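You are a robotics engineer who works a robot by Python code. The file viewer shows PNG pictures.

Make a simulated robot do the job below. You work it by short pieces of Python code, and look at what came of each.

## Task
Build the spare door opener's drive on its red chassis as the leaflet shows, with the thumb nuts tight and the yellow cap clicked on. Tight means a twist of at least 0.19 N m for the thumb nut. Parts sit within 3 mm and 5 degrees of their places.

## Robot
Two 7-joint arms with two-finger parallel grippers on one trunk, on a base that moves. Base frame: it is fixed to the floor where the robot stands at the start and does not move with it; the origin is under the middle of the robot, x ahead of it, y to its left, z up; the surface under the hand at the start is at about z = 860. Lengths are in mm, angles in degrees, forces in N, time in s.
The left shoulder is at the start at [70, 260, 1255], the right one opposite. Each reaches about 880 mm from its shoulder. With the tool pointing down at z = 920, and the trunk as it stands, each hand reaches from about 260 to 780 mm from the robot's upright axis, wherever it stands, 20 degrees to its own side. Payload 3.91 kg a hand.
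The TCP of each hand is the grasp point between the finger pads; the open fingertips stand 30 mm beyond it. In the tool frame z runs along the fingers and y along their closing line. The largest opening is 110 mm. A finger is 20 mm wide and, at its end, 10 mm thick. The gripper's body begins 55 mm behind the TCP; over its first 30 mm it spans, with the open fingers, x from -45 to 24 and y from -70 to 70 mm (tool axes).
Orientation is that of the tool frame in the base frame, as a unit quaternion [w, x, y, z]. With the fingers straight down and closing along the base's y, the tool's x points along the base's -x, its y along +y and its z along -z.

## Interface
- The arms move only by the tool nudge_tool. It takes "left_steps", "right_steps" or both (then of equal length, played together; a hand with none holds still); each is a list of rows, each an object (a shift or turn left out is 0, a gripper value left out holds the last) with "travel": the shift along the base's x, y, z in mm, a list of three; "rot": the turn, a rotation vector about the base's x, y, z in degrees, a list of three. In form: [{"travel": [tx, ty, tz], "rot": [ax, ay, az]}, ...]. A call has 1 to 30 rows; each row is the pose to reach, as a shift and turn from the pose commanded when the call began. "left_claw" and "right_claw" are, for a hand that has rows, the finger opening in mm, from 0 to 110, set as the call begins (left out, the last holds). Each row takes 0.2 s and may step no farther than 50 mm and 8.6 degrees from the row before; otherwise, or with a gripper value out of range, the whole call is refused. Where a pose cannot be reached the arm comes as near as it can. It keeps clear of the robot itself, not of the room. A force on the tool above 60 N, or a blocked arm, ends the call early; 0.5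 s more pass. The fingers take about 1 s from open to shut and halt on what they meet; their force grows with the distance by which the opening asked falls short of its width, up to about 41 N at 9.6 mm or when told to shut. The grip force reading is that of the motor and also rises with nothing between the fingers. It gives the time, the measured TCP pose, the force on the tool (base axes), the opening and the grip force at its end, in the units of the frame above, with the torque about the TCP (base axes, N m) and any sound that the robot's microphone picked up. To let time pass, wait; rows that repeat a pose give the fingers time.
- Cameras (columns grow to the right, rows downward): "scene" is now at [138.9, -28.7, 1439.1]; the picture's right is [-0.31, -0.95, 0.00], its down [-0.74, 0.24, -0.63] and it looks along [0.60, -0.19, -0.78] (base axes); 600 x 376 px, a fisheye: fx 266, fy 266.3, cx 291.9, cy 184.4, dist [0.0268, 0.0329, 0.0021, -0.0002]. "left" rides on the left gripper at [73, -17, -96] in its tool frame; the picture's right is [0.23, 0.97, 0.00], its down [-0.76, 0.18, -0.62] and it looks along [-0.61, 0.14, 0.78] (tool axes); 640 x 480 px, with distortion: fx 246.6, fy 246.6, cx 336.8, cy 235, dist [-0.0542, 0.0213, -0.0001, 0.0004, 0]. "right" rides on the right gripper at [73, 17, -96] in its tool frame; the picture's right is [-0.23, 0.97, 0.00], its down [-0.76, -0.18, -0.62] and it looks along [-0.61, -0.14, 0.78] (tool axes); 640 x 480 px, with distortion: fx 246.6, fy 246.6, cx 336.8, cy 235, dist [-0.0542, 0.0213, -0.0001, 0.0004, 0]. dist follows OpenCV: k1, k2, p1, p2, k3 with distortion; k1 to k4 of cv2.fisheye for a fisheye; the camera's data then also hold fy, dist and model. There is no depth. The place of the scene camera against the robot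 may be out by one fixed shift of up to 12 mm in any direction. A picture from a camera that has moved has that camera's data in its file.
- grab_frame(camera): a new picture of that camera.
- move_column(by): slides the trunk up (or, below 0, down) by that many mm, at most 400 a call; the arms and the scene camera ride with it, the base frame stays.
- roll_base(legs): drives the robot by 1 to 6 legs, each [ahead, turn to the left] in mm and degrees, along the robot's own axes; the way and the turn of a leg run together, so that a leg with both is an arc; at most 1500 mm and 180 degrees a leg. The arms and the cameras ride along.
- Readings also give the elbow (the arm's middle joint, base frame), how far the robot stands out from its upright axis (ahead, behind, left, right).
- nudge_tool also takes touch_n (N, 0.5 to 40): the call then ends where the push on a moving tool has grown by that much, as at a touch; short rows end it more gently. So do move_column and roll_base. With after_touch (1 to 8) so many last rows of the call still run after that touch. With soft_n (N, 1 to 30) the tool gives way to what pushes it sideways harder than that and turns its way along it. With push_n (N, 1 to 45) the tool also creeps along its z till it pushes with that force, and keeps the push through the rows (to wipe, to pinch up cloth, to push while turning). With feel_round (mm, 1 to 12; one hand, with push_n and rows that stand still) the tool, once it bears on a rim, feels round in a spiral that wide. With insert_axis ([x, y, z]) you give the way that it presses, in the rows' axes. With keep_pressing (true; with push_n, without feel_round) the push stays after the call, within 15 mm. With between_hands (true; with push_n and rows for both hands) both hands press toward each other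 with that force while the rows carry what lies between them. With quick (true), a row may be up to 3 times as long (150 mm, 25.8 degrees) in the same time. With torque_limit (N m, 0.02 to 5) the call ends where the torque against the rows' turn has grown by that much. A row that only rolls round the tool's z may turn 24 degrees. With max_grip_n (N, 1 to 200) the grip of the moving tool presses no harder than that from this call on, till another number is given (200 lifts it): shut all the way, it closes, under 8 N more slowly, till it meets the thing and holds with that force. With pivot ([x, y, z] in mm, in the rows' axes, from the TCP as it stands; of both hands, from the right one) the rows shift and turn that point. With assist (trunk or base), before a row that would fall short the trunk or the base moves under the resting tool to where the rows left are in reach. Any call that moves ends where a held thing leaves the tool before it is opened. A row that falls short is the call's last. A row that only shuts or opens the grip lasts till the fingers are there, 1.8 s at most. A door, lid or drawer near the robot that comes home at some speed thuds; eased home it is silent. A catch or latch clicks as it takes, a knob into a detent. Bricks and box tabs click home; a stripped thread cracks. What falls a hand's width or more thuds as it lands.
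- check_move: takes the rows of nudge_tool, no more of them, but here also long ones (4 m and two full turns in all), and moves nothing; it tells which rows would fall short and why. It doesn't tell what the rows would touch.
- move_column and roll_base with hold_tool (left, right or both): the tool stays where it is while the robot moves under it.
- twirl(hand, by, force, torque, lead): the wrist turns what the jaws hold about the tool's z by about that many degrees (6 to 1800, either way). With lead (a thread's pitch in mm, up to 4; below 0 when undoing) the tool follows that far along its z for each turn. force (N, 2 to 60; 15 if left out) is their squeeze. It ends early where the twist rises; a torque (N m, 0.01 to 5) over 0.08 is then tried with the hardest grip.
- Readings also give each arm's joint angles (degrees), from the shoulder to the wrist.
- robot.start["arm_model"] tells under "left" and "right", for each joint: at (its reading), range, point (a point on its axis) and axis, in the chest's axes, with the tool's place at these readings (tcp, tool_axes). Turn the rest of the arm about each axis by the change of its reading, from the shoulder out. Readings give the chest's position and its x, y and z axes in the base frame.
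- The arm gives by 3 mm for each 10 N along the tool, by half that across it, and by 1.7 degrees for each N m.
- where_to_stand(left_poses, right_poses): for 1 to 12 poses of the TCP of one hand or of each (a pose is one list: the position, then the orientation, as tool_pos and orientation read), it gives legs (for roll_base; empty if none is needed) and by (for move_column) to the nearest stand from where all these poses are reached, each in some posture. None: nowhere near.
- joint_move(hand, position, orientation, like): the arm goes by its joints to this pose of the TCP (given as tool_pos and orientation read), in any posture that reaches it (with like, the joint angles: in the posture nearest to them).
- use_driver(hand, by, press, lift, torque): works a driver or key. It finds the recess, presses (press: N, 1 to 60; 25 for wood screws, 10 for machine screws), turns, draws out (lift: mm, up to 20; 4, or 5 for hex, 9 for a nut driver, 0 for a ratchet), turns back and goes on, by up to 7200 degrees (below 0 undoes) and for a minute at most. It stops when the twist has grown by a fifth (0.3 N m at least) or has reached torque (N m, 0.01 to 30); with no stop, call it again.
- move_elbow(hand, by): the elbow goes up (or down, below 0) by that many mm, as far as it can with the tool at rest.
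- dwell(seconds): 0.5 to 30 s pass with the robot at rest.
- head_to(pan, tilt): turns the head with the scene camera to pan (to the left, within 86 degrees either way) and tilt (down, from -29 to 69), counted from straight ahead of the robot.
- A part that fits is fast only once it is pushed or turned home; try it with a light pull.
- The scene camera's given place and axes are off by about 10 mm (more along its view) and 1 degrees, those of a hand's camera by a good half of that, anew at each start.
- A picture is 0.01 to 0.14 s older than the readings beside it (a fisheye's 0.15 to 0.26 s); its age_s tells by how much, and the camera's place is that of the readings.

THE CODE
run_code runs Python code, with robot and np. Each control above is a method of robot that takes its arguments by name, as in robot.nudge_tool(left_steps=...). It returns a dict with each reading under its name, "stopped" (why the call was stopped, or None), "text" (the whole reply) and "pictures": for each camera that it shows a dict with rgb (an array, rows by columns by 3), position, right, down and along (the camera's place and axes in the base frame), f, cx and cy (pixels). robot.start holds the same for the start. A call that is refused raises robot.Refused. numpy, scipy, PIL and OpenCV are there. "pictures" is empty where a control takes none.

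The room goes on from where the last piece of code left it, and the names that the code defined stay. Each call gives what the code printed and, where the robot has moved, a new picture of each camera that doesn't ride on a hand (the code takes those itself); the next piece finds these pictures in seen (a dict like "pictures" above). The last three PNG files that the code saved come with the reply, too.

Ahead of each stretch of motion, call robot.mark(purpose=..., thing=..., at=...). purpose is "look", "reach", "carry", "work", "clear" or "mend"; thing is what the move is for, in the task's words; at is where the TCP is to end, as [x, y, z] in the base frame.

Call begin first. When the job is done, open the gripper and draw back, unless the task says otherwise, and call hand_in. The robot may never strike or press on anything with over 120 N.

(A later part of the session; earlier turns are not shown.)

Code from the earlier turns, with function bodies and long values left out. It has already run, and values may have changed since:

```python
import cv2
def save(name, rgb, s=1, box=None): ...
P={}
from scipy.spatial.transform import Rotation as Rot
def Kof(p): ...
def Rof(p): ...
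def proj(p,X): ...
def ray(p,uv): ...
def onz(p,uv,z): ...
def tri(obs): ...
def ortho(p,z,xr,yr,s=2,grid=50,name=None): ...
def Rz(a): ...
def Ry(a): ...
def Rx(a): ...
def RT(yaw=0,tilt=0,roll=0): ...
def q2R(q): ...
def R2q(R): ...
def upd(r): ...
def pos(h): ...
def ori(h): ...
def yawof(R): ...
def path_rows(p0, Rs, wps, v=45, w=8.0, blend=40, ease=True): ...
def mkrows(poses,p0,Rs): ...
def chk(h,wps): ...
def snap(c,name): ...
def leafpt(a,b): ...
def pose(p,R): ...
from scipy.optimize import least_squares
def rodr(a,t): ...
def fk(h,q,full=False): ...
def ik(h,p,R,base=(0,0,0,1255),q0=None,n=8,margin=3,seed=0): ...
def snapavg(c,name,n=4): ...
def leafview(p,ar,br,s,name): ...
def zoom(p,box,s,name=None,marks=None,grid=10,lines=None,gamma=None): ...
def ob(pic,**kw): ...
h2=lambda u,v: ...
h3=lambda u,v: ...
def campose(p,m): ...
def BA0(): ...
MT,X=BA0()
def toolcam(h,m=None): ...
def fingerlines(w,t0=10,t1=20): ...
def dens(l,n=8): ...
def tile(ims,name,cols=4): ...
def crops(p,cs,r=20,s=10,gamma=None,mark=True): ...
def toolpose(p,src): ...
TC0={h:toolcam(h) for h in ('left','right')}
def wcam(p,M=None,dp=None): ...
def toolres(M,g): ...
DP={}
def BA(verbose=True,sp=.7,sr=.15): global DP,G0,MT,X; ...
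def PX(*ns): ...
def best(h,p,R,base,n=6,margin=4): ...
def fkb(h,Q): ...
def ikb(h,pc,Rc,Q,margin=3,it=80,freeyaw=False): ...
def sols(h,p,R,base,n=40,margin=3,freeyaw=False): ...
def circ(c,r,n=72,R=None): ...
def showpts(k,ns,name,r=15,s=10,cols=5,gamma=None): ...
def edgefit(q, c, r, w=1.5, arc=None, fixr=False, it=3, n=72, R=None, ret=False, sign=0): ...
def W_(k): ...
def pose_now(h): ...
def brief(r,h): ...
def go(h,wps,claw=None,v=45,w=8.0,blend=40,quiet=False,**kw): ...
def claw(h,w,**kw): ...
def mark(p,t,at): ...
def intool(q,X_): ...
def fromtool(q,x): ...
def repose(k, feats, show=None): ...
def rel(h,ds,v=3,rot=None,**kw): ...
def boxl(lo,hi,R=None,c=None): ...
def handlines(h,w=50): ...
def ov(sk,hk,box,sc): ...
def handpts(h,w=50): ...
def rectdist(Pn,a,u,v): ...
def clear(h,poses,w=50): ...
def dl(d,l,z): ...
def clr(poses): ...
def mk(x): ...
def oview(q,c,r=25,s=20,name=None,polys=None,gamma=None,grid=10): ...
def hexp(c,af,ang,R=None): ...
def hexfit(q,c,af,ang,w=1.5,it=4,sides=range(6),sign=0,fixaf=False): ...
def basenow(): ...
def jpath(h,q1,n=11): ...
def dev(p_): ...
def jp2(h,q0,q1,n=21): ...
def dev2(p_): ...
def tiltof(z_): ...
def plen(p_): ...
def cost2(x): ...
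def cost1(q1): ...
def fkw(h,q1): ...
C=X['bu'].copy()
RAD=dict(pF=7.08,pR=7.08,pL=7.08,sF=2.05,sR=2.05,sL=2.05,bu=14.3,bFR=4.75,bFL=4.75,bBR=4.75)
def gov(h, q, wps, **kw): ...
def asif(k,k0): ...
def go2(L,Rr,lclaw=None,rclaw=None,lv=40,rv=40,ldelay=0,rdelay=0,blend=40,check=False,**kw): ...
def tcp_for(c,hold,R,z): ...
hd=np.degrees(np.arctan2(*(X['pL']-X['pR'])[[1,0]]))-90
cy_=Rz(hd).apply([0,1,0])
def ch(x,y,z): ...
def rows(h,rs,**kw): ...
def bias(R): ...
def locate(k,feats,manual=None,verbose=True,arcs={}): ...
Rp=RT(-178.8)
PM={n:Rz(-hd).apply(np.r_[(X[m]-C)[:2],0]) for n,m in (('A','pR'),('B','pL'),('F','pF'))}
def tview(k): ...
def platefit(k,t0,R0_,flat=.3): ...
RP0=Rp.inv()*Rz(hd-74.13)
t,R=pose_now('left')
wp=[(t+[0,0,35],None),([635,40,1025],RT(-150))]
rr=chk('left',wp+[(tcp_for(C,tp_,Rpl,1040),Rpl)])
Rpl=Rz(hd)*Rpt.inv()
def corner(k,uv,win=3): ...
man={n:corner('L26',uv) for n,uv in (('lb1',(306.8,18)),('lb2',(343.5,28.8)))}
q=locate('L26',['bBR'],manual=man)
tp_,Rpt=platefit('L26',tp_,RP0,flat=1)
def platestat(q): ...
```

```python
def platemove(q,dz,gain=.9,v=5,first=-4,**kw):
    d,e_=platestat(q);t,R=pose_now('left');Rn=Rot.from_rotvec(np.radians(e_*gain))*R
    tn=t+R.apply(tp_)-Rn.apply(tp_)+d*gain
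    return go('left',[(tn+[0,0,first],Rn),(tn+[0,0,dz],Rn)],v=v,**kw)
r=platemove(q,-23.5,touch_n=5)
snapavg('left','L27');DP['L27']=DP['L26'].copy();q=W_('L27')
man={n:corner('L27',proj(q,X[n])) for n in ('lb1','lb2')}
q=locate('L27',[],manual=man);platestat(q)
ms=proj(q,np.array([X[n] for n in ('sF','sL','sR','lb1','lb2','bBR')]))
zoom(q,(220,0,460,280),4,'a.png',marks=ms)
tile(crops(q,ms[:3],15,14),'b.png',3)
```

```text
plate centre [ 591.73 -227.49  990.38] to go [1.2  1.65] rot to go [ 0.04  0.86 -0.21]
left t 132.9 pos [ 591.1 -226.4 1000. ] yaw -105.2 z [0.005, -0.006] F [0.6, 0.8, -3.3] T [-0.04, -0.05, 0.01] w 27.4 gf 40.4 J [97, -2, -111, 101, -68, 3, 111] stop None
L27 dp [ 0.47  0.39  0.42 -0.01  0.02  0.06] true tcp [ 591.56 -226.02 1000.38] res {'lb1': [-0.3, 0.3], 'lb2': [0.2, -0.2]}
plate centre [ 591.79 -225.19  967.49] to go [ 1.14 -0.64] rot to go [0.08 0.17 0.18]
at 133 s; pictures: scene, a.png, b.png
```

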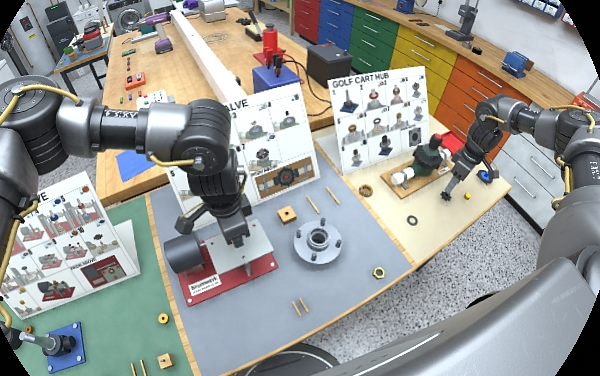

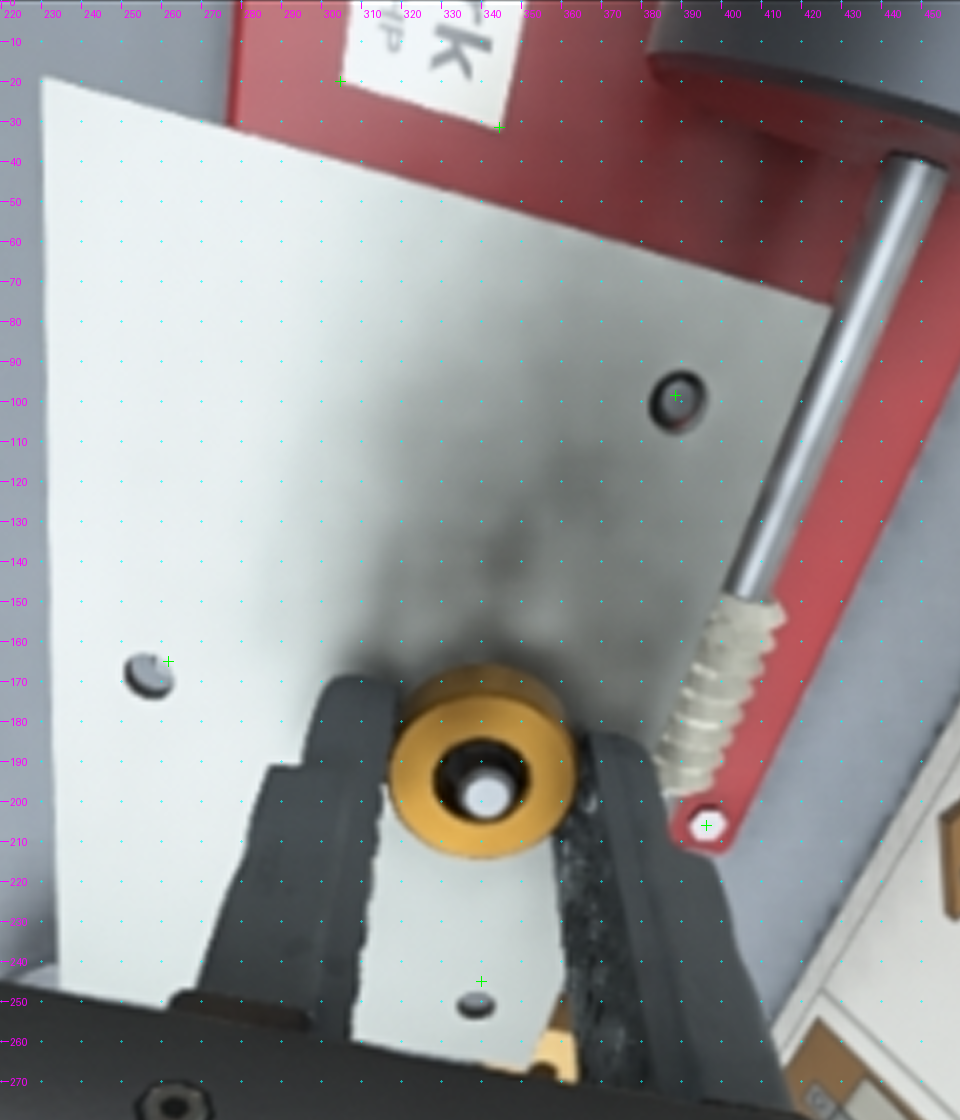

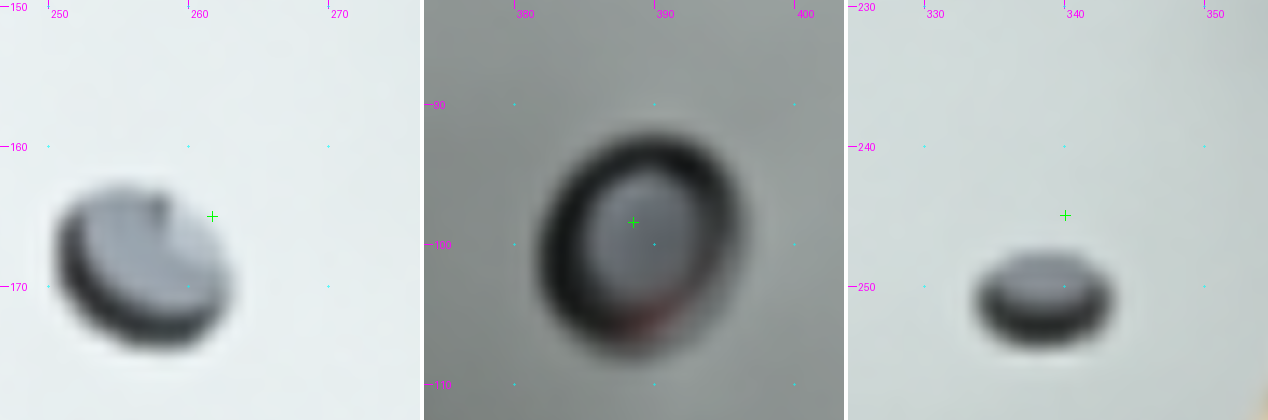

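```python
man.update(sL=np.array([389.0,99.3]),sF=np.array([261.9,165.3]))
q=locate('L27',['bBR'],manual=man)
r=platemove(q,-23,gain=.8,v=3,first=-1.5,touch_n=5)
snapavg('left','L28');DP['L28']=DP['L27'].copy();q=W_('L28')
man={n:corner('L28',proj(q,X[n])) for n in ('lb1','lb2')}
q=locate('L28',['bBR'],manual=man);platestat(q)
ms=proj(q,np.array([X[n] for n in ('sF','sL','sR','lb1','lb2','bBR')]))
zoom(q,(220,0,460,280),4,'a.png',marks=ms)
```

```text
L27 dp [ 0.31  0.68  0.23 -0.12  0.01  0.07] true tcp [ 591.39 -225.73 1000.2 ] res {'lb1': [-0.1, 0.3], 'lb2': [0.5, -0.2], 'sL': [-0.1, -0.3], 'sF': [0.1, 0.2], 'bBR': [-0.1, 0.1]}
plate centre [ 591.64 -224.97  967.31] to go [ 1.29 -0.87] rot to go [0.2  0.18 0.17]
left t 135.3 pos [ 591.3 -228.7  982.4] yaw -105.2 z [-0.0, -0.0] F [-1.0, 0.7, -2.9] T [0.0, -0.09, -0.01] w 27.4 gf 41.0 J [95, -2, -112, 99, -67, 2, 110] stop stopped in row 9 (left hand): the force on the tool changed by as much as was asked; the commanded pose now lies on the row's line, as far along as the tool got
    stopped in row 9 (left hand) : the force on the tool changed by as much as was asked; the commanded pose now lies on the row's line, as far along as the tool got
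L28 dp [ 1.9   1.56 -0.35  0.03  0.02  0.04] true tcp [ 593.21 -227.18  982.08] res {'lb1': [-0.3, 0.2], 'lb2': [0.4, -0.2], 'bBR': [-0.0, -0.1]}
plate centre [ 593.27 -226.14  949.2 ] to go [-0.34  0.3 ] rot to go [-0.29 -0.14  0.24]
at 135 s; pictures: scene, a.png
```

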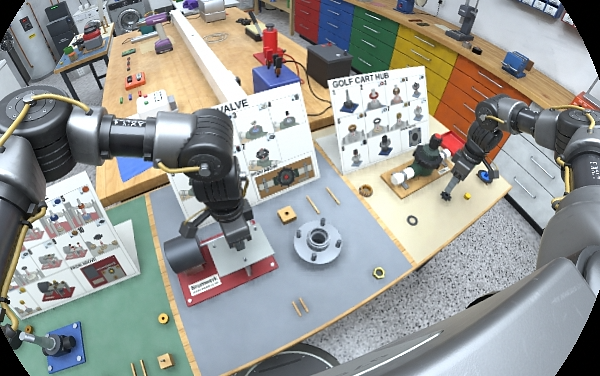

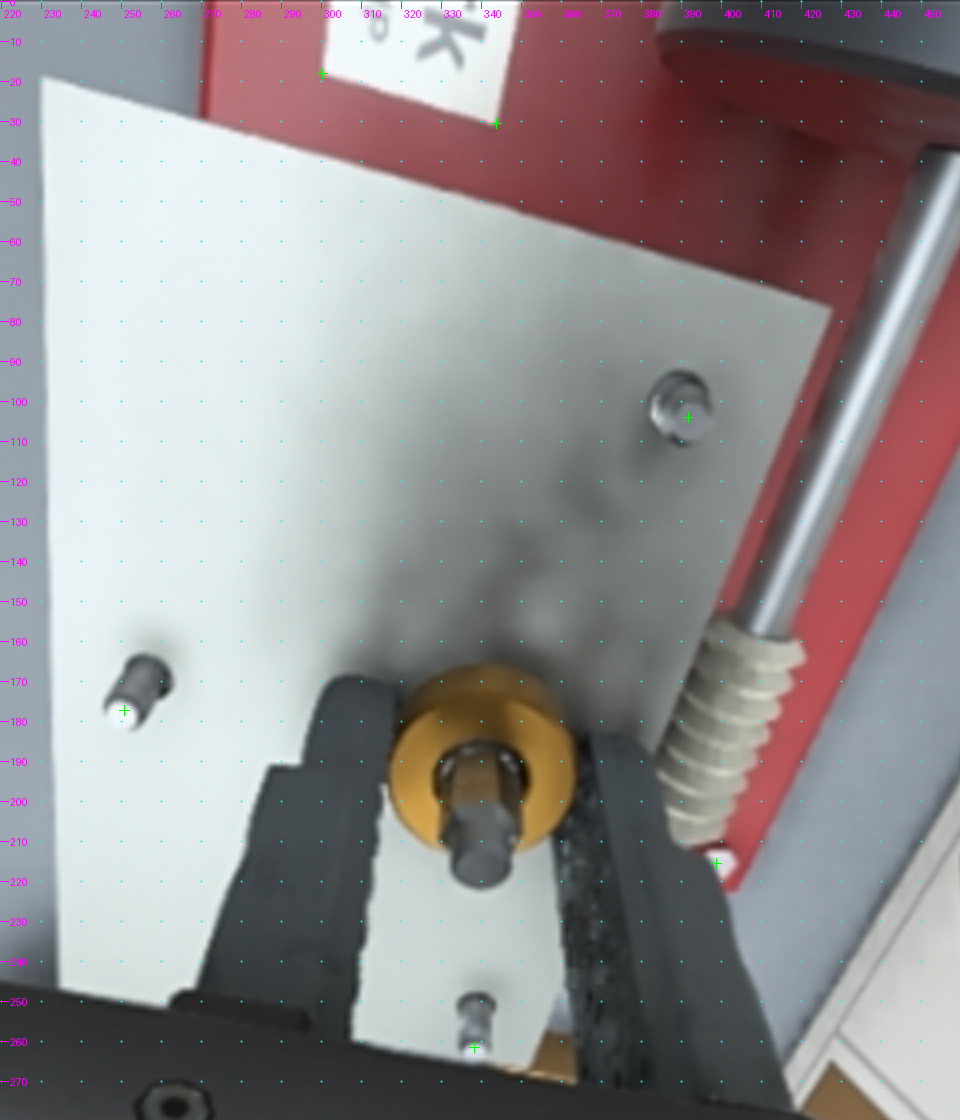

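```python
t,R=pose_now('left')
mark('clear','plate',[t[0],t[1],1026])
claw('left',46)
go('left',[([t[0],t[1],1026],None)],v=30)
snapavg('left','L29',6);DP['L29']=DP['L28'].copy();q=W_('L29')
man={n:corner('L29',proj(q,X[n])) for n in ('lb1','lb2')}
q=locate('L29',['sF','sL','bBR'],manual=man)
qt=tview('L28');PC={}
for n,uv in (('c1',(230,18.6)),('c2',(427.6,76.8))):
    uv=corner('L28',uv);d=ray(qt,uv);nz=Rpt.apply([0,0,1]);x_=qt['position']+d*((tp_-qt['position'])@nz)/(d@nz);PC[n]=Rpt.inv().apply(x_-tp_)
    Xc=ch(PC[n][0],PC[n][1],948.3);u2=corner('L29',proj(q,Xc));print(n,PC[n],u2-proj(q,Xc));PC[n+'u']=u2
zs=np.arange(944,953,.05);L_=[np.linalg.norm(onz(q,PC['c1u'],z)-onz(q,PC['c2u'],z)) for z in zs];print('plate top z',zs[np.argmin(np.abs(np.array(L_)-np.linalg.norm(PC['c1']-PC['c2'])))])
print('motor face y',(onz(W_('L28'),(455,39),924)-C)@cy_,(onz(W_('R28'),(221,168),924)-C)@cy_)
zoom(q,(220,0,460,280),4,'a.png',marks=proj(q,np.array([X[n] for n in ('sF','sL','sR','lb1','lb2','bBR')])))
N1=X['n1'].copy();Rn=RT(-80);b_=bias(Rn)
wp=[([595,-10,1015],Rn),([N1[0]-b_[0],N1[1]-b_[1],935],None)]
rr=chk('left',wp+[([N1[0],N1[1],891],None)]);assert 'every row is in reach' in rr
mark('reach','thumb nut',[N1[0],N1[1],891])
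go('left',wp,v=38,blend=35)
snapavg('left','L30');q=W_('L30');n_=edgefit(q,N1-b_,3.5,w=2.2,sign=1);print(n_,intool(q,n_[0]))
zoom(q,(290,120,390,210),9,'b.png',lines=[proj(q,circ(n_[0],3.5)),proj(q,circ(n_[0],12.5))])
```

```text
left t 135.8 pos [ 591.5 -228.1  981.6] yaw -104.8 z [-0.001, -0.001] F [-0.3, 0.0, 0.0] T [-0.01, -0.01, -0.02] w 45.7 gf 0.0 J [95, -2, -112, 99, -67, 2, 110] stop None
    left_mean force : [-0.56, -0.02, -0.8]
    right_mean force : [-0.19, -0.08, 0.11]
left t 136.8 pos [ 591.4 -226.9 1026.6] yaw -104.8 z [0.001, -0.002] F [0.1, -0.5, -0.3] T [0.02, -0.05, -0.03] w 45.7 gf 0.0 J [100, -1, -108, 101, -70, 6, 112] stop None
L29 dp [ 1.79  0.07  0.01 -0.12  0.07 -0.01] true tcp [ 593.17 -226.85 1026.57] res {'lb1': [-0.2, 0.2], 'lb2': [0.2, -0.4], 'sF': [0.5, 0.1], 'sL': [-0.1, -0.2], 'bBR': [-0.8, 1.5]}
c1 [-63.    66.03  -0.  ] [ 0.67 -0.13]
c2 [26.16 66.03 -0.  ] [0.85 0.  ]
plate top z 948.5999999999958
motor face y 83.70279895279646 84.9194577541595
every row is in reach
left t 139.3 pos [583.6  21.1 934.6] yaw -80.1 z [-0.003, -0.003] F [0.2, -0.3, 0.8] T [-0.01, -0.02, 0.0] w 45.7 gf 0.0 J [87, 31, -119, 136, -69, -22, 136] stop None
(array([583.81,  23.78, 870.28]), 3.79, 0.04) [ 2.79  0.93 64.34]
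at 139 s; pictures: scene, a.png, b.png
```

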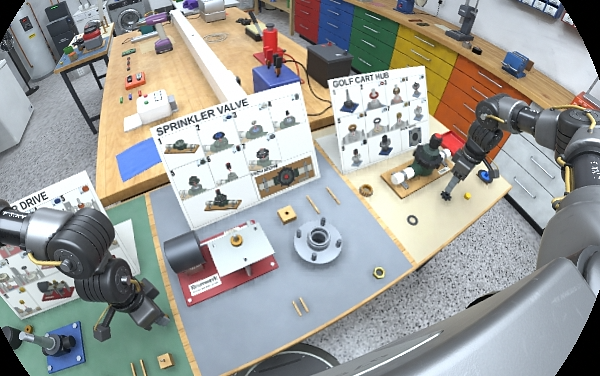

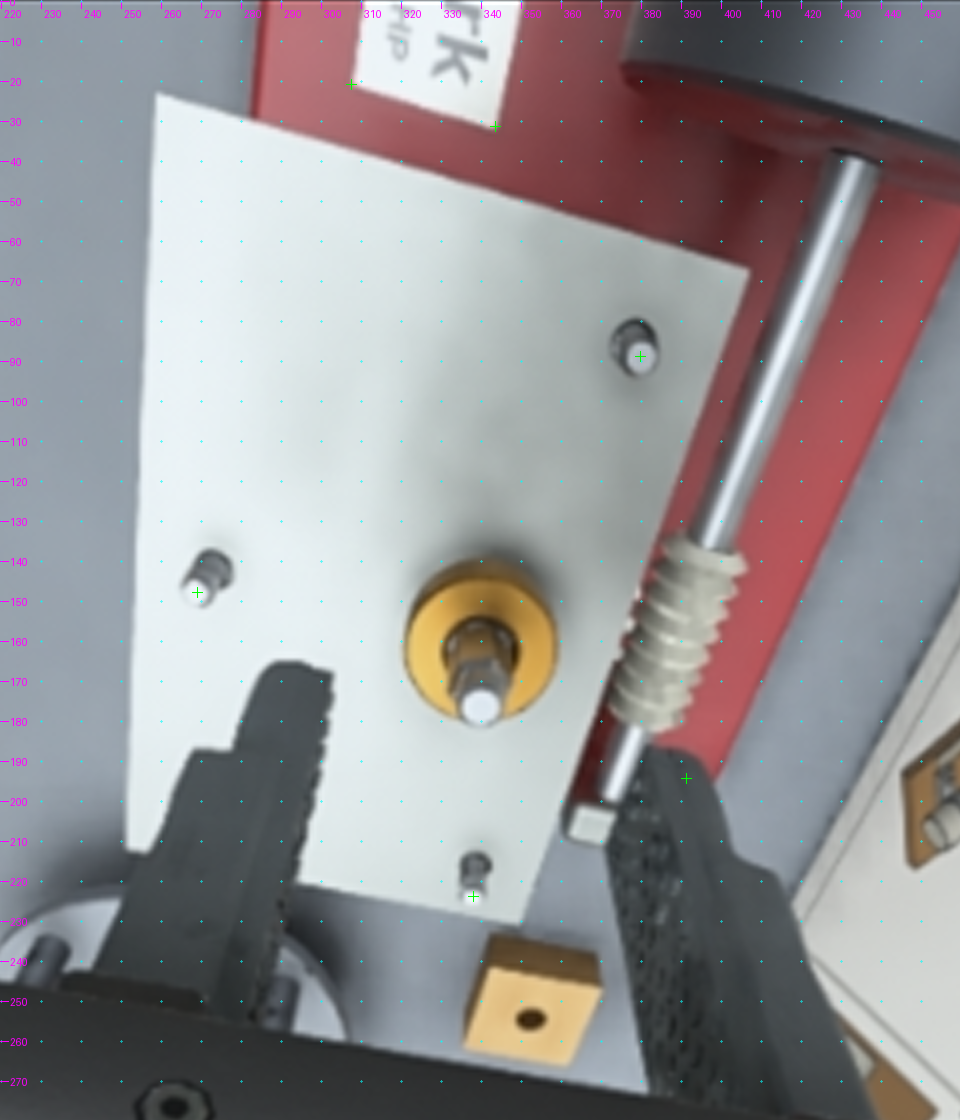

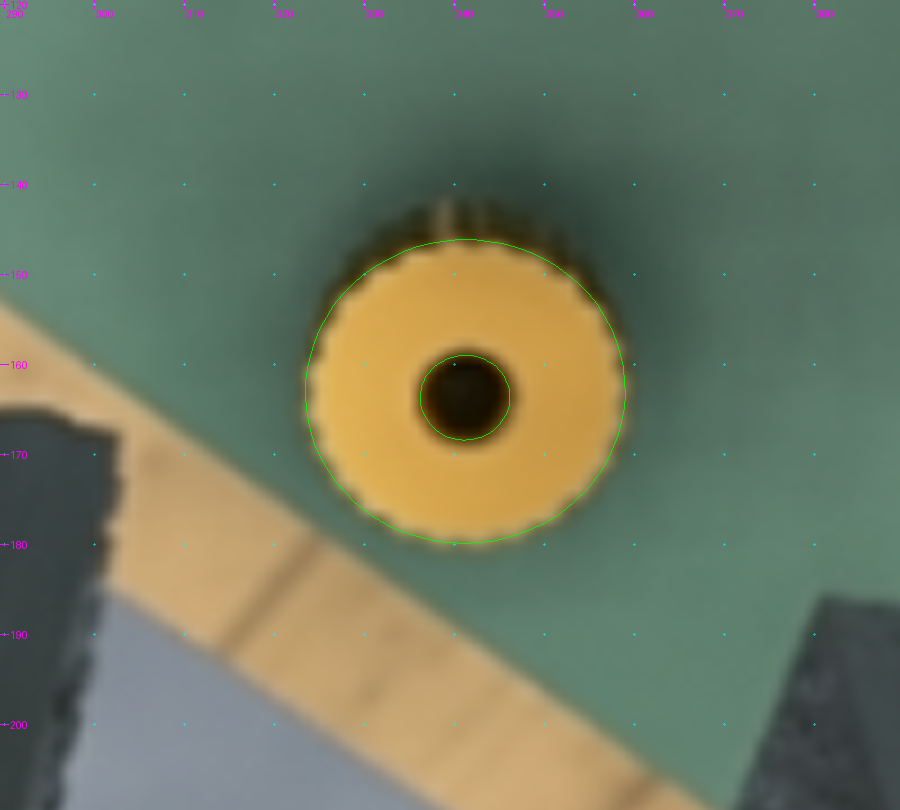

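```python
def nutfit(k,guess,z=None,show=True):
    q=tview(k);g_=np.array(guess,float)
    a=edgefit(q,g_,3.7,w=2.0,sign=1);b=edgefit(q,a[0],12.2,w=1.0,sign=-1,arc=[(-50,35),(130,215)] if P[k]['gw']<32 else None)
    if show: print(k,'hole',a,'rim',b)
    return a[0],zoom(q,(295,150,385,235),8,lines=[proj(q,circ(a[0],3.7)),proj(q,circ(a[0],12.3))],gamma=.75)
print(edgefit(q,n_[0],12.2,w=1,sign=-1))
t,R=pose_now('left');tg=np.r_[(t+.85*(n_[0]-t))[:2],890.5]
go('left',[(tg+[0,0,25],Rn),(tg,Rn)],v=14)
snapavg('left','L31');hn,im1=nutfit('L31',[0.5,0,21])
if np.linalg.norm(hn[:2])<1.8:
    claw('left',0,max_grip_n=15)
    snapavg('left','L32');hn,im2=nutfit('L32',hn);tile([im1,im2],'a.png',2)
else: im1.save('a.png')
```

```text
(array([583.93,  23.78, 870.28]), 12.26, 0.11)
left t 140.7 pos [583.2  23.9 889. ] yaw -80.1 z [0.001, 0.005] F [0.1, 0.2, -1.0] T [0.01, 0.02, -0.01] w 45.7 gf 0.1 J [81, 31, -120, 129, -67, -28, 130] stop None
L31 hole (array([-0.74,  0.62, 21.  ]), 3.93, 0.07) rim (array([-0.75,  0.7 , 21.  ]), 12.42, 0.1)
left t 143.0 pos [584.2  23.5 889.4] yaw -80.2 z [0.001, 0.005] F [-0.4, 0.5, 0.7] T [0.0, -0.02, 0.01] w 23.7 gf 11.4 J [81, 31, -120, 129, -67, -27, 130] stop None
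    left_mean force : [0.17, 0.16, 0.02]
    right_mean force : [0.17, 0.12, 0.08]
L32 hole (array([-0.22,  0.34, 21.  ]), 3.96, 0.06) rim (array([-0.19,  0.42, 21.  ]), 12.42, 0.13)
at 143 s; pictures: scene, a.png
```

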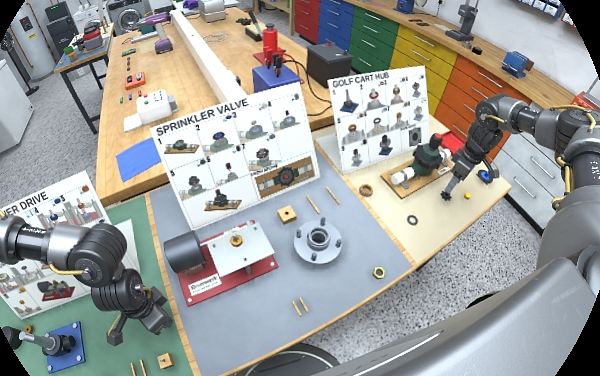

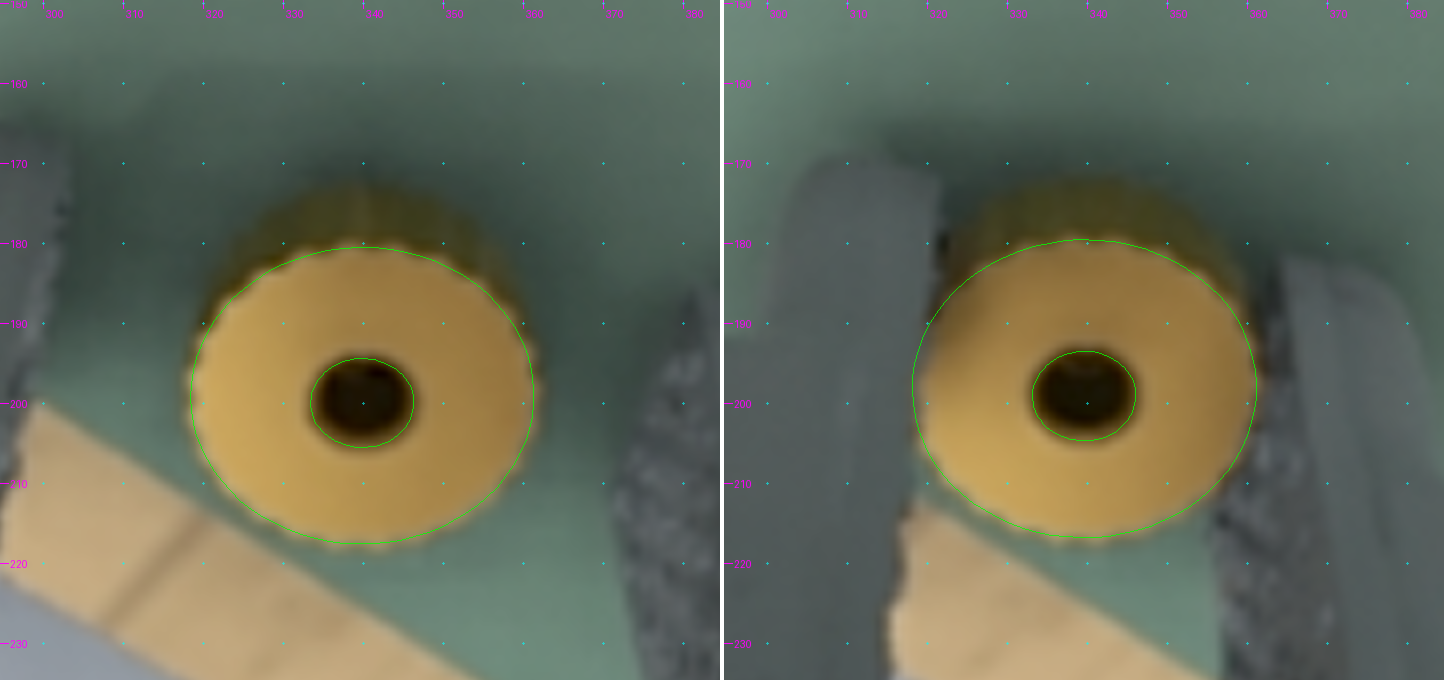

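```python
HN=np.array([.2,.25,20.3]);Rn=RT(-60);t,R=pose_now('left');SF=X['sF']
mark('carry','thumb nut',tcp_for(SF,HN,Rn,990))
b_=np.array([1.0,.8,0])
wp=[(t+[0,0,30],None),([560,-90,1010],RT(-70)),(tcp_for(SF,HN,Rn,1020)-b_,Rn),(tcp_for(SF,HN,Rn,1001)-b_,Rn)]
rr=chk('left',wp);assert 'every row is in reach' in rr
go('left',wp,v=32,blend=25)
snapavg('left','L33');DP['L33']=np.r_[b_,0,0,0];q=W_('L33')
X['pb']=np.array([C[0],C[1],957.6]);RAD['pb']=13.5
zoom(q,(0,0,640,330),2.5,'a.png',grid=20,marks=proj(q,np.array(list(X.values()))))
```

```text
every row is in reach
left t 145.9 pos [ 546.2 -213.8 1002.1] yaw -59.9 z [0.001, -0.003] F [-1.0, -0.3, 0.6] T [-0.01, -0.01, 0.01] w 23.7 gf 12.4 J [98, -4, -110, 109, -68, 1, 166] stop None
at 146 s; pictures: scene, a.png
```

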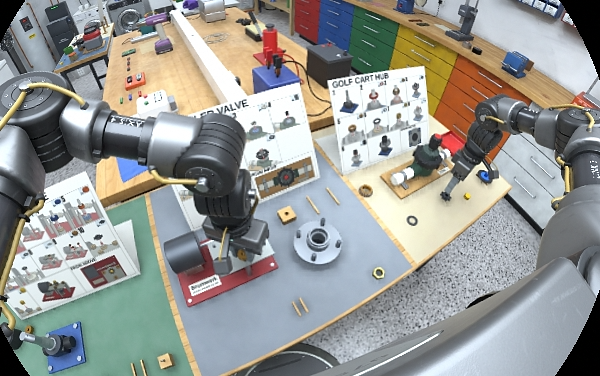

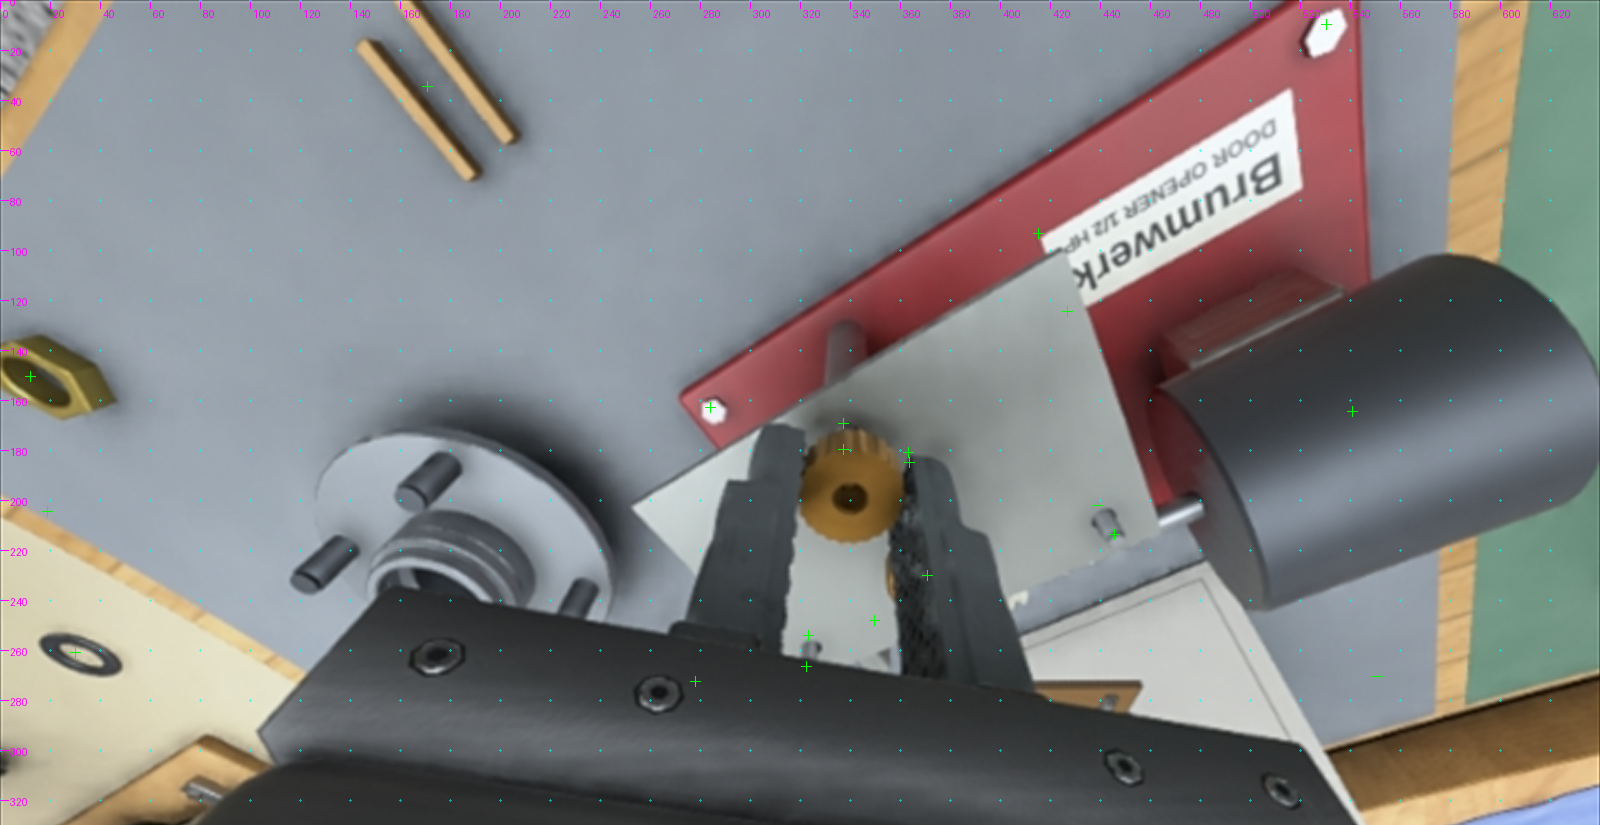

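```python
q=W_('L29');man={n:corner('L29',proj(q,X[n])) for n in ('lb1','lb2')};man['sR']=np.array([337.8,224.0])
q=locate('L29',['sF','sL'],manual=man)
for n,uv in (('c1',PC['c1u']),('c2',PC['c2u']),('c3',corner('L29',(251,212.3))),('c4',corner('L29',(349.7,230.8)))):
    X[n]=onz(q,uv,948.6);print(n,Rz(-hd).apply(X[n]-C)[:2])
X['c3']=X['c1']+(X['c4']-X['c2'])
X['pb'],rr_,_=edgefit(q,X['pb'],13.5,w=1.5);print(X['pb'],rr_)
def loc2(k,corners,circles,b=None):
    DP[k]=np.r_[bias(toolpose(P[k],'pic')[1]),0,0,0] if b is None else np.r_[b,0,0,0];q=W_(k)
    man={n:corner(k,corner(k,proj(q,X[n]),5)) for n in corners}
    return locate(k,circles,manual=man)
q=loc2('L33',['lb1','c1','c3'],['bFR','bFL'],b_)
print(tcp_for(SF,HN,Rn,0)[:2]-q['T'][0][:2])
hn,im=nutfit('L33',HN)
```

```text
L29 dp [ 1.84 -0.06 -0.31 -0.04  0.02  0.1 ] true tcp [ 593.22 -226.98 1026.24] res {'lb1': [-0.2, 0.3], 'lb2': [0.2, -0.2], 'sR': [-0.1, 0.0], 'sF': [0.2, 0.1], 'sL': [-0.0, -0.1]}
c1 [-62.52  66.08]
c2 [26.52 66.23]
c3 [-62.43 -65.56]
c4 [ 25.75 -65.54]
[ 593.79 -226.28  957.6 ] 13.66
L33 dp [-0.78  2.72  0.88 -0.36  0.01 -0.1 ] true tcp [ 545.42 -211.07 1002.96] res {'lb1': [-0.7, 0.4], 'c1': [4.6, -0.1], 'c3': [-0.3, 0.1], 'bFR': [0.2, -0.2], 'bFL': [-0.1, -0.0]}
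[-0.31 -2.14]
L33 hole (array([ 0.19,  0.26, 20.3 ]), 4.03, 0.05) rim (array([-0.71,  0.31, 20.3 ]), 12.91, 0.1)
at 146 s; pictures: none, as the robot has not moved
```

```python
X['pb']=np.array([C[0],C[1],957.6])
q=loc2('L33',['lb1','c3'],['bFR','bFL'],[-.5,2.5,0])
print(tcp_for(SF,HN,Rn,0)[:2]-q['T'][0][:2])
showpts('L33',['c1','c2','c3','sL','lb1','bFR','bFL'],'a.png',r=10,s=16,cols=4)
```

```text
L33 dp [-2.48  0.69 -2.92 -0.11  0.08  1.97] true tcp [ 543.71 -213.09  999.17] res {'lb1': [0.5, -1.9], 'c3': [-0.2, 0.3], 'bFR': [0.7, -0.0], 'bFL': [-0.6, 0.0]}
[ 1.39 -0.11]
{'c1': [431.9, 106.5], 'c2': [465.1, 218.8], 'c3': [252.0, 202.8], 'sL': [447.3, 221.8], 'lb1': [419.6, 99.8], 'bFR': [285.6, 164.3], 'bFL': [536.2, 22.6]}
at 146 s; pictures: a.png
```

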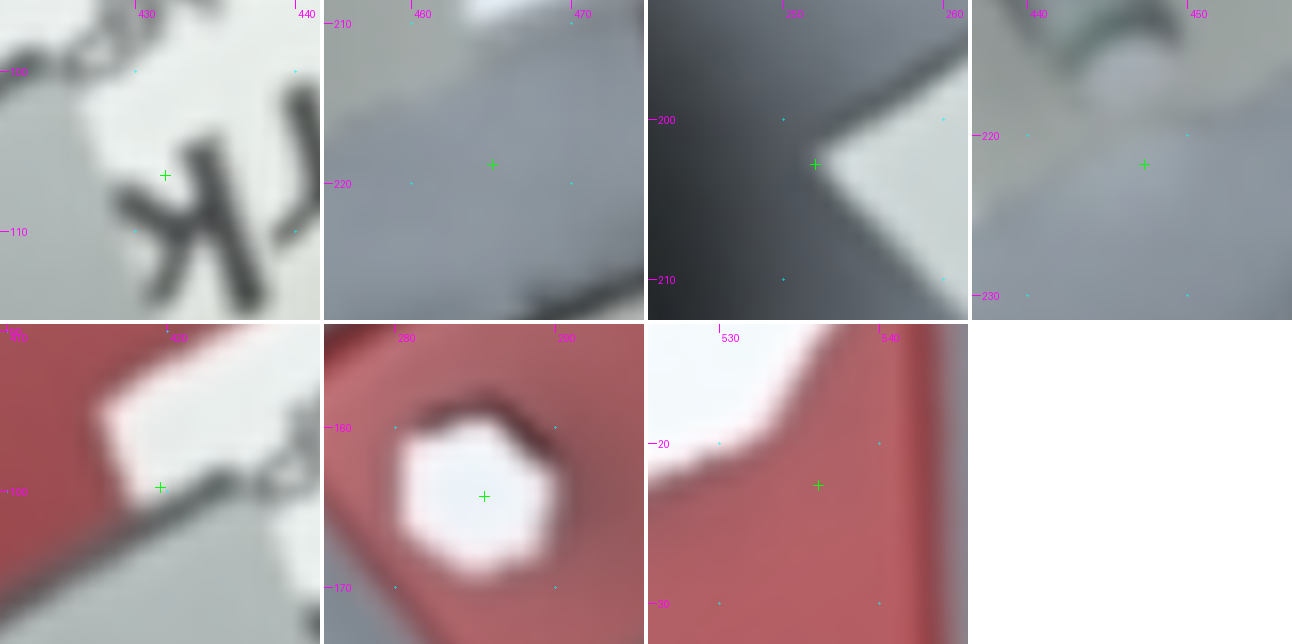

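```python
M_=lambda **kw:{k:np.array(v,float) for k,v in kw.items()}
q=locate('L33',['bFR','bFL'],manual=M_(lb1=(415.5,94.8),c3=(252.3,202.6),sL=(446.3,216.3),c1=(425.6,100.3)))
err=tcp_for(SF,HN,Rn,0)[:2]-q['T'][0][:2];print(err)
def track(k,k0,feats,r=6,search=7,verbose=True):
    # locate picture k by matching patches round known points from the located picture k0 (warped via the level plane)
    q0=W_(k0);DP[k]=DP[k0].copy();DP[k][:3]+=bias(toolpose(P[k],'pic')[1])-bias(toolpose(P[k0],'pic')[1]);q=W_(k);man={}
    for n in feats:
        c=proj(q,X[n]);sc=np.linalg.norm(proj(q,X[n]+[1,0,0])-c)*.5+np.linalg.norm(proj(q,X[n]+[0,1,0])-c)*.5;st=.25/sc
        def patch(qq,m):
            a=np.arange(-m*4,m*4+1)*st;Gx,Gy=np.meshgrid(a,a,indexing='ij');uv=proj(qq,X[n]+np.stack([Gx,Gy,0*Gx],-1)).astype(np.float32)
            return cv2.remap(qq['rgb'],uv[...,0],uv[...,1],cv2.INTER_CUBIC,borderMode=cv2.BORDER_REPLICATE)
        res=cv2.matchTemplate(patch(q,r+search),patch(q0,r),cv2.TM_CCOEFF_NORMED);i,j=np.unravel_index(res.argmax(),res.shape)
        if res.max()>.85: man[n]=proj(q,X[n]+np.array([i-search*4,j-search*4,0])*st)
    return locate(k,[],manual=man,verbose=verbose)
assert np.linalg.norm(err)<3.5
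d=np.r_[err*.8,0]
r=rel('left',[d+[0,0,-4],d+[0,0,-7]],v=4)
snapavg('left','L34');q=track('L34','L33',['lb1','c3','sL','bFR','bFL']);err=tcp_for(SF,HN,Rn,0)[:2]-q['T'][0][:2];print(err)
if np.linalg.norm(err)<1.6:
    d=np.r_[err*.6,0]
    r=rel('left',[d+[0,0,-1.5],d+[0,0,-13]],v=2,touch_n=4)
    snapavg('left','L35');q=track('L35','L33',['lb1','c3','sL','bFR','bFL']);err=tcp_for(SF,HN,Rn,0)[:2]-q['T'][0][:2];print(err)
zoom(q,(240,130,470,270),5,'a.png',gamma=.8)
```

```text
L33 dp [-0.87  1.11  0.01  0.15 -0.05  0.01] true tcp [ 545.33 -212.67 1002.09] res {'lb1': [0.0, 0.4], 'c3': [-0.2, 0.0], 'sL': [-0.1, -1.0], 'c1': [0.0, 0.1], 'bFR': [0.1, 0.0], 'bFL': [0.1, -0.1]}
[-0.23 -0.54]
left t 146.9 pos [ 543.4 -215.1  994.6] yaw -59.9 z [0.003, -0.003] F [-0.6, -0.1, -0.3] T [-0.04, -0.02, -0.02] w 23.7 gf 12.3 J [97, -4, -110, 109, -68, 0, 166] stop None
L34 dp [ 1.44  2.03  0.68  0.07 -0.08 -0.04] true tcp [ 544.8  -213.03  995.3 ] res {'lb1': [0.1, 0.1], 'c3': [-0.2, 0.1], 'sL': [-0.1, -0.1], 'bFR': [0.1, -0.0], 'bFL': [0.0, 0.0]}
[ 0.3  -0.18]
left t 148.8 pos [ 544.5 -214.4  986.8] yaw -60.0 z [0.006, -0.005] F [-0.6, 0.4, 0.8] T [0.02, 0.02, 0.01] w 23.6 gf 12.1 J [96, -4, -111, 108, -68, -1, 166] stop stopped in row 7 (left hand): the force on the tool changed by as much as was asked; the commanded pose now lies on the row's line, as far along as the tool got
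    stopped in row 7 (left hand) : the force on the tool changed by as much as was asked; the commanded pose now lies on the row's line, as far along as the tool got
L35 dp [ 0.1   1.17  0.12  0.11 -0.05  0.01] true tcp [ 544.6  -213.2   986.89] res {'lb1': [0.0, -0.1], 'c3': [-0.1, 0.0], 'sL': [-0.1, -0.1], 'bFR': [0.3, 0.1], 'bFL': [0.1, 0.0]}
[ 0.5 -0. ]
at 149 s; pictures: scene, a.png
```

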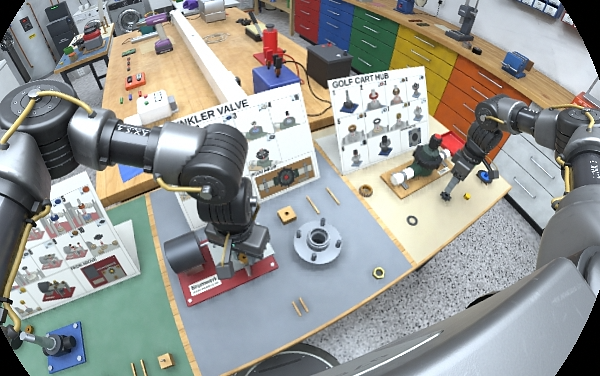

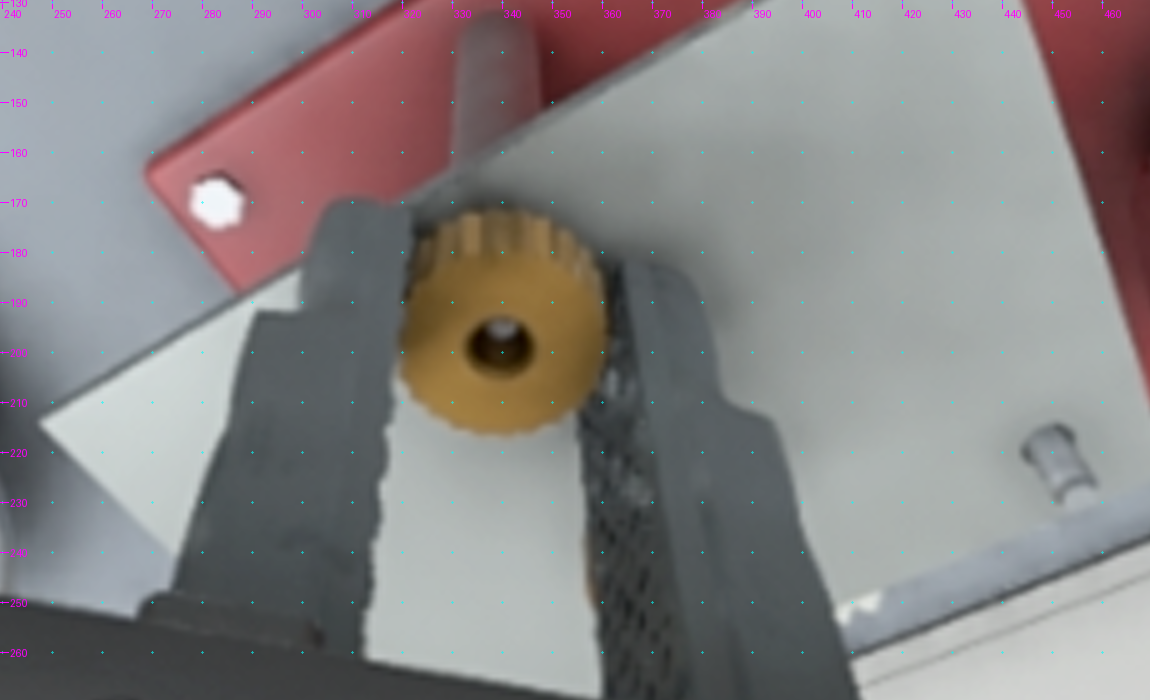

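```python
mark('work','thumb nut',tcp_for(SF,HN,Rn,981))
def spin(h,deg,step=20,**kw):
    n=int(np.ceil(abs(deg)/step));an=np.linspace(0,deg,n+1)[1:]
    return rows(h,[{'rot':[0,0,float(a)]} for a in an],**kw)
r=spin('left',-325,step=18,push_n=4,torque_limit=.15)
snapavg('left','L36');q=W_('L36');DP['L36']=np.r_[bias(q['T'][1]),0,0,0];q=W_('L36')
zoom(q,(0,0,640,330),2.5,'a.png',grid=20,marks=proj(q,np.array(list(X.values()))))
hn,im=nutfit('L36',HN);im.save('b.png')
```

```text
left t 153.1 pos [ 544.7 -213.6  985.9] yaw -25.1 z [0.006, -0.0] F [1.0, 1.5, 3.9] T [0.01, 0.03, 0.02] w 23.6 gf 11.8 J [112, -15, -134, 110, -37, 6, -152] stop None
L36 hole (array([ 0.33,  0.1 , 20.3 ]), 3.67, 0.13) rim (array([-1.04,  0.41, 20.3 ]), 13.04, 0.16)
at 153 s; pictures: scene, a.png, b.png
```

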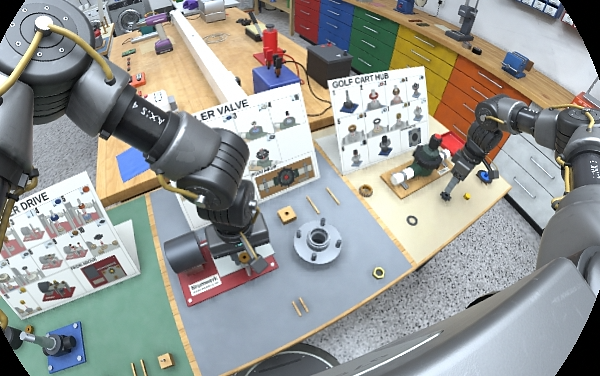

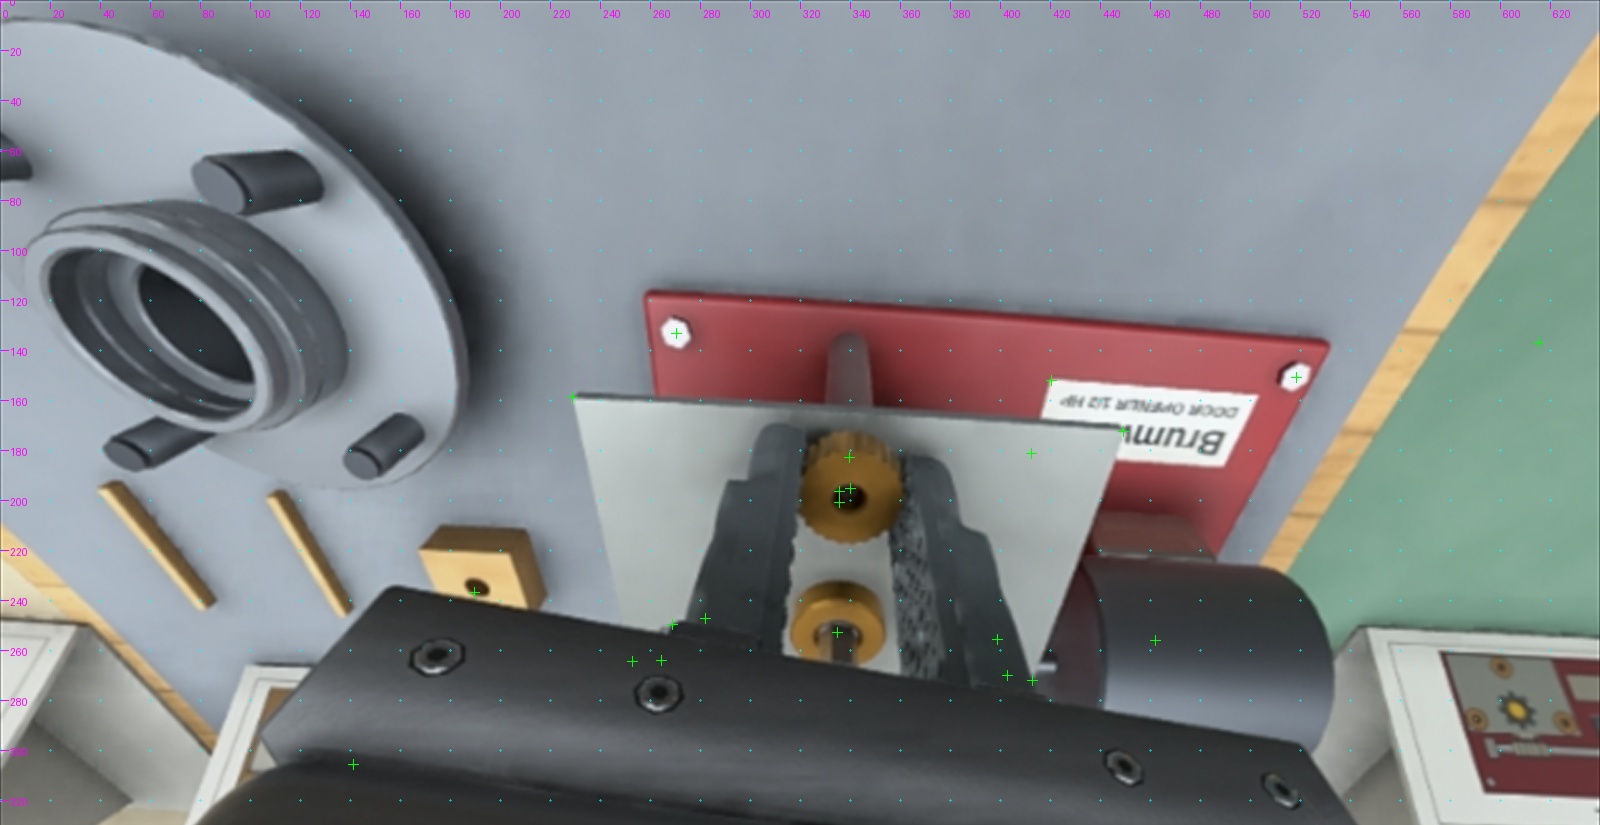

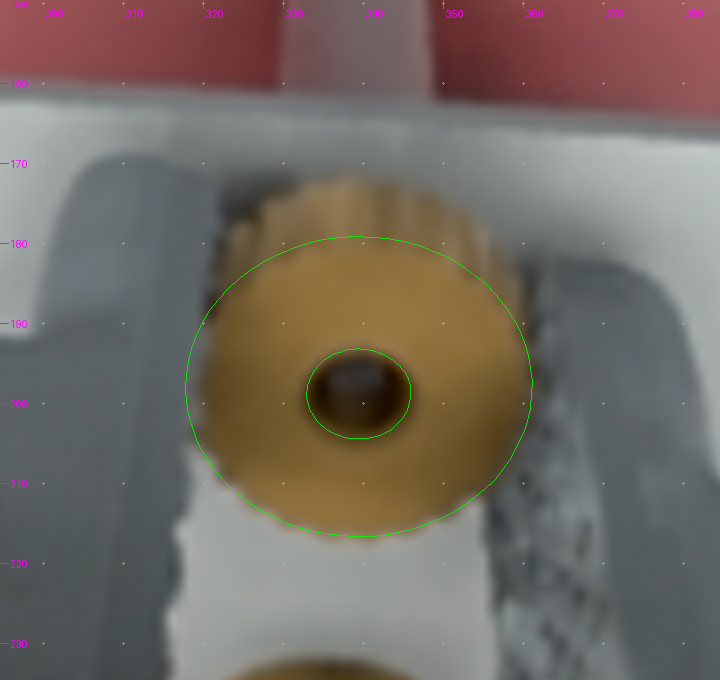

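```python
q=W_('L36');man={n:corner('L36',proj(q,X[n]),2) for n in ('lb1','c3')}
q=locate('L36',['bFR','bFL'],manual=man)
showpts('L36',['c1','c3','lb1','bFR','bFL'],'a.png',r=10,s=16,cols=5)
q=track('L36','L33',['lb1','c3','bFR','bFL'])
q9=W_('L9');zoom(P['L9'],(230,135,300,205),14,'b.png',marks=proj(q9,np.array([[SF[0],SF[1],z] for z in (945,950,955,960)])))
```

```text
L36 dp [-0.19  0.31  0.62  0.04 -0.07 -0.02] true tcp [ 544.47 -213.31  986.54] res {'lb1': [0.3, 0.2], 'c3': [-0.3, -0.1], 'bFR': [0.6, 0.0], 'bFL': [-0.1, -0.1]}
{'c1': [448.8, 172.2], 'c3': [229.2, 158.8], 'lb1': [420.0, 151.7], 'bFR': [270.4, 133.1], 'bFL': [517.7, 150.3]}
L36 dp [-0.29  0.68  0.16  0.02 -0.14 -0.09] true tcp [ 544.37 -212.94  986.08] res {'lb1': [0.2, 0.2], 'c3': [-0.1, -0.2], 'bFR': [0.0, 0.1], 'bFL': [-0.1, -0.1]}
at 153 s; pictures: a.png, b.png
```

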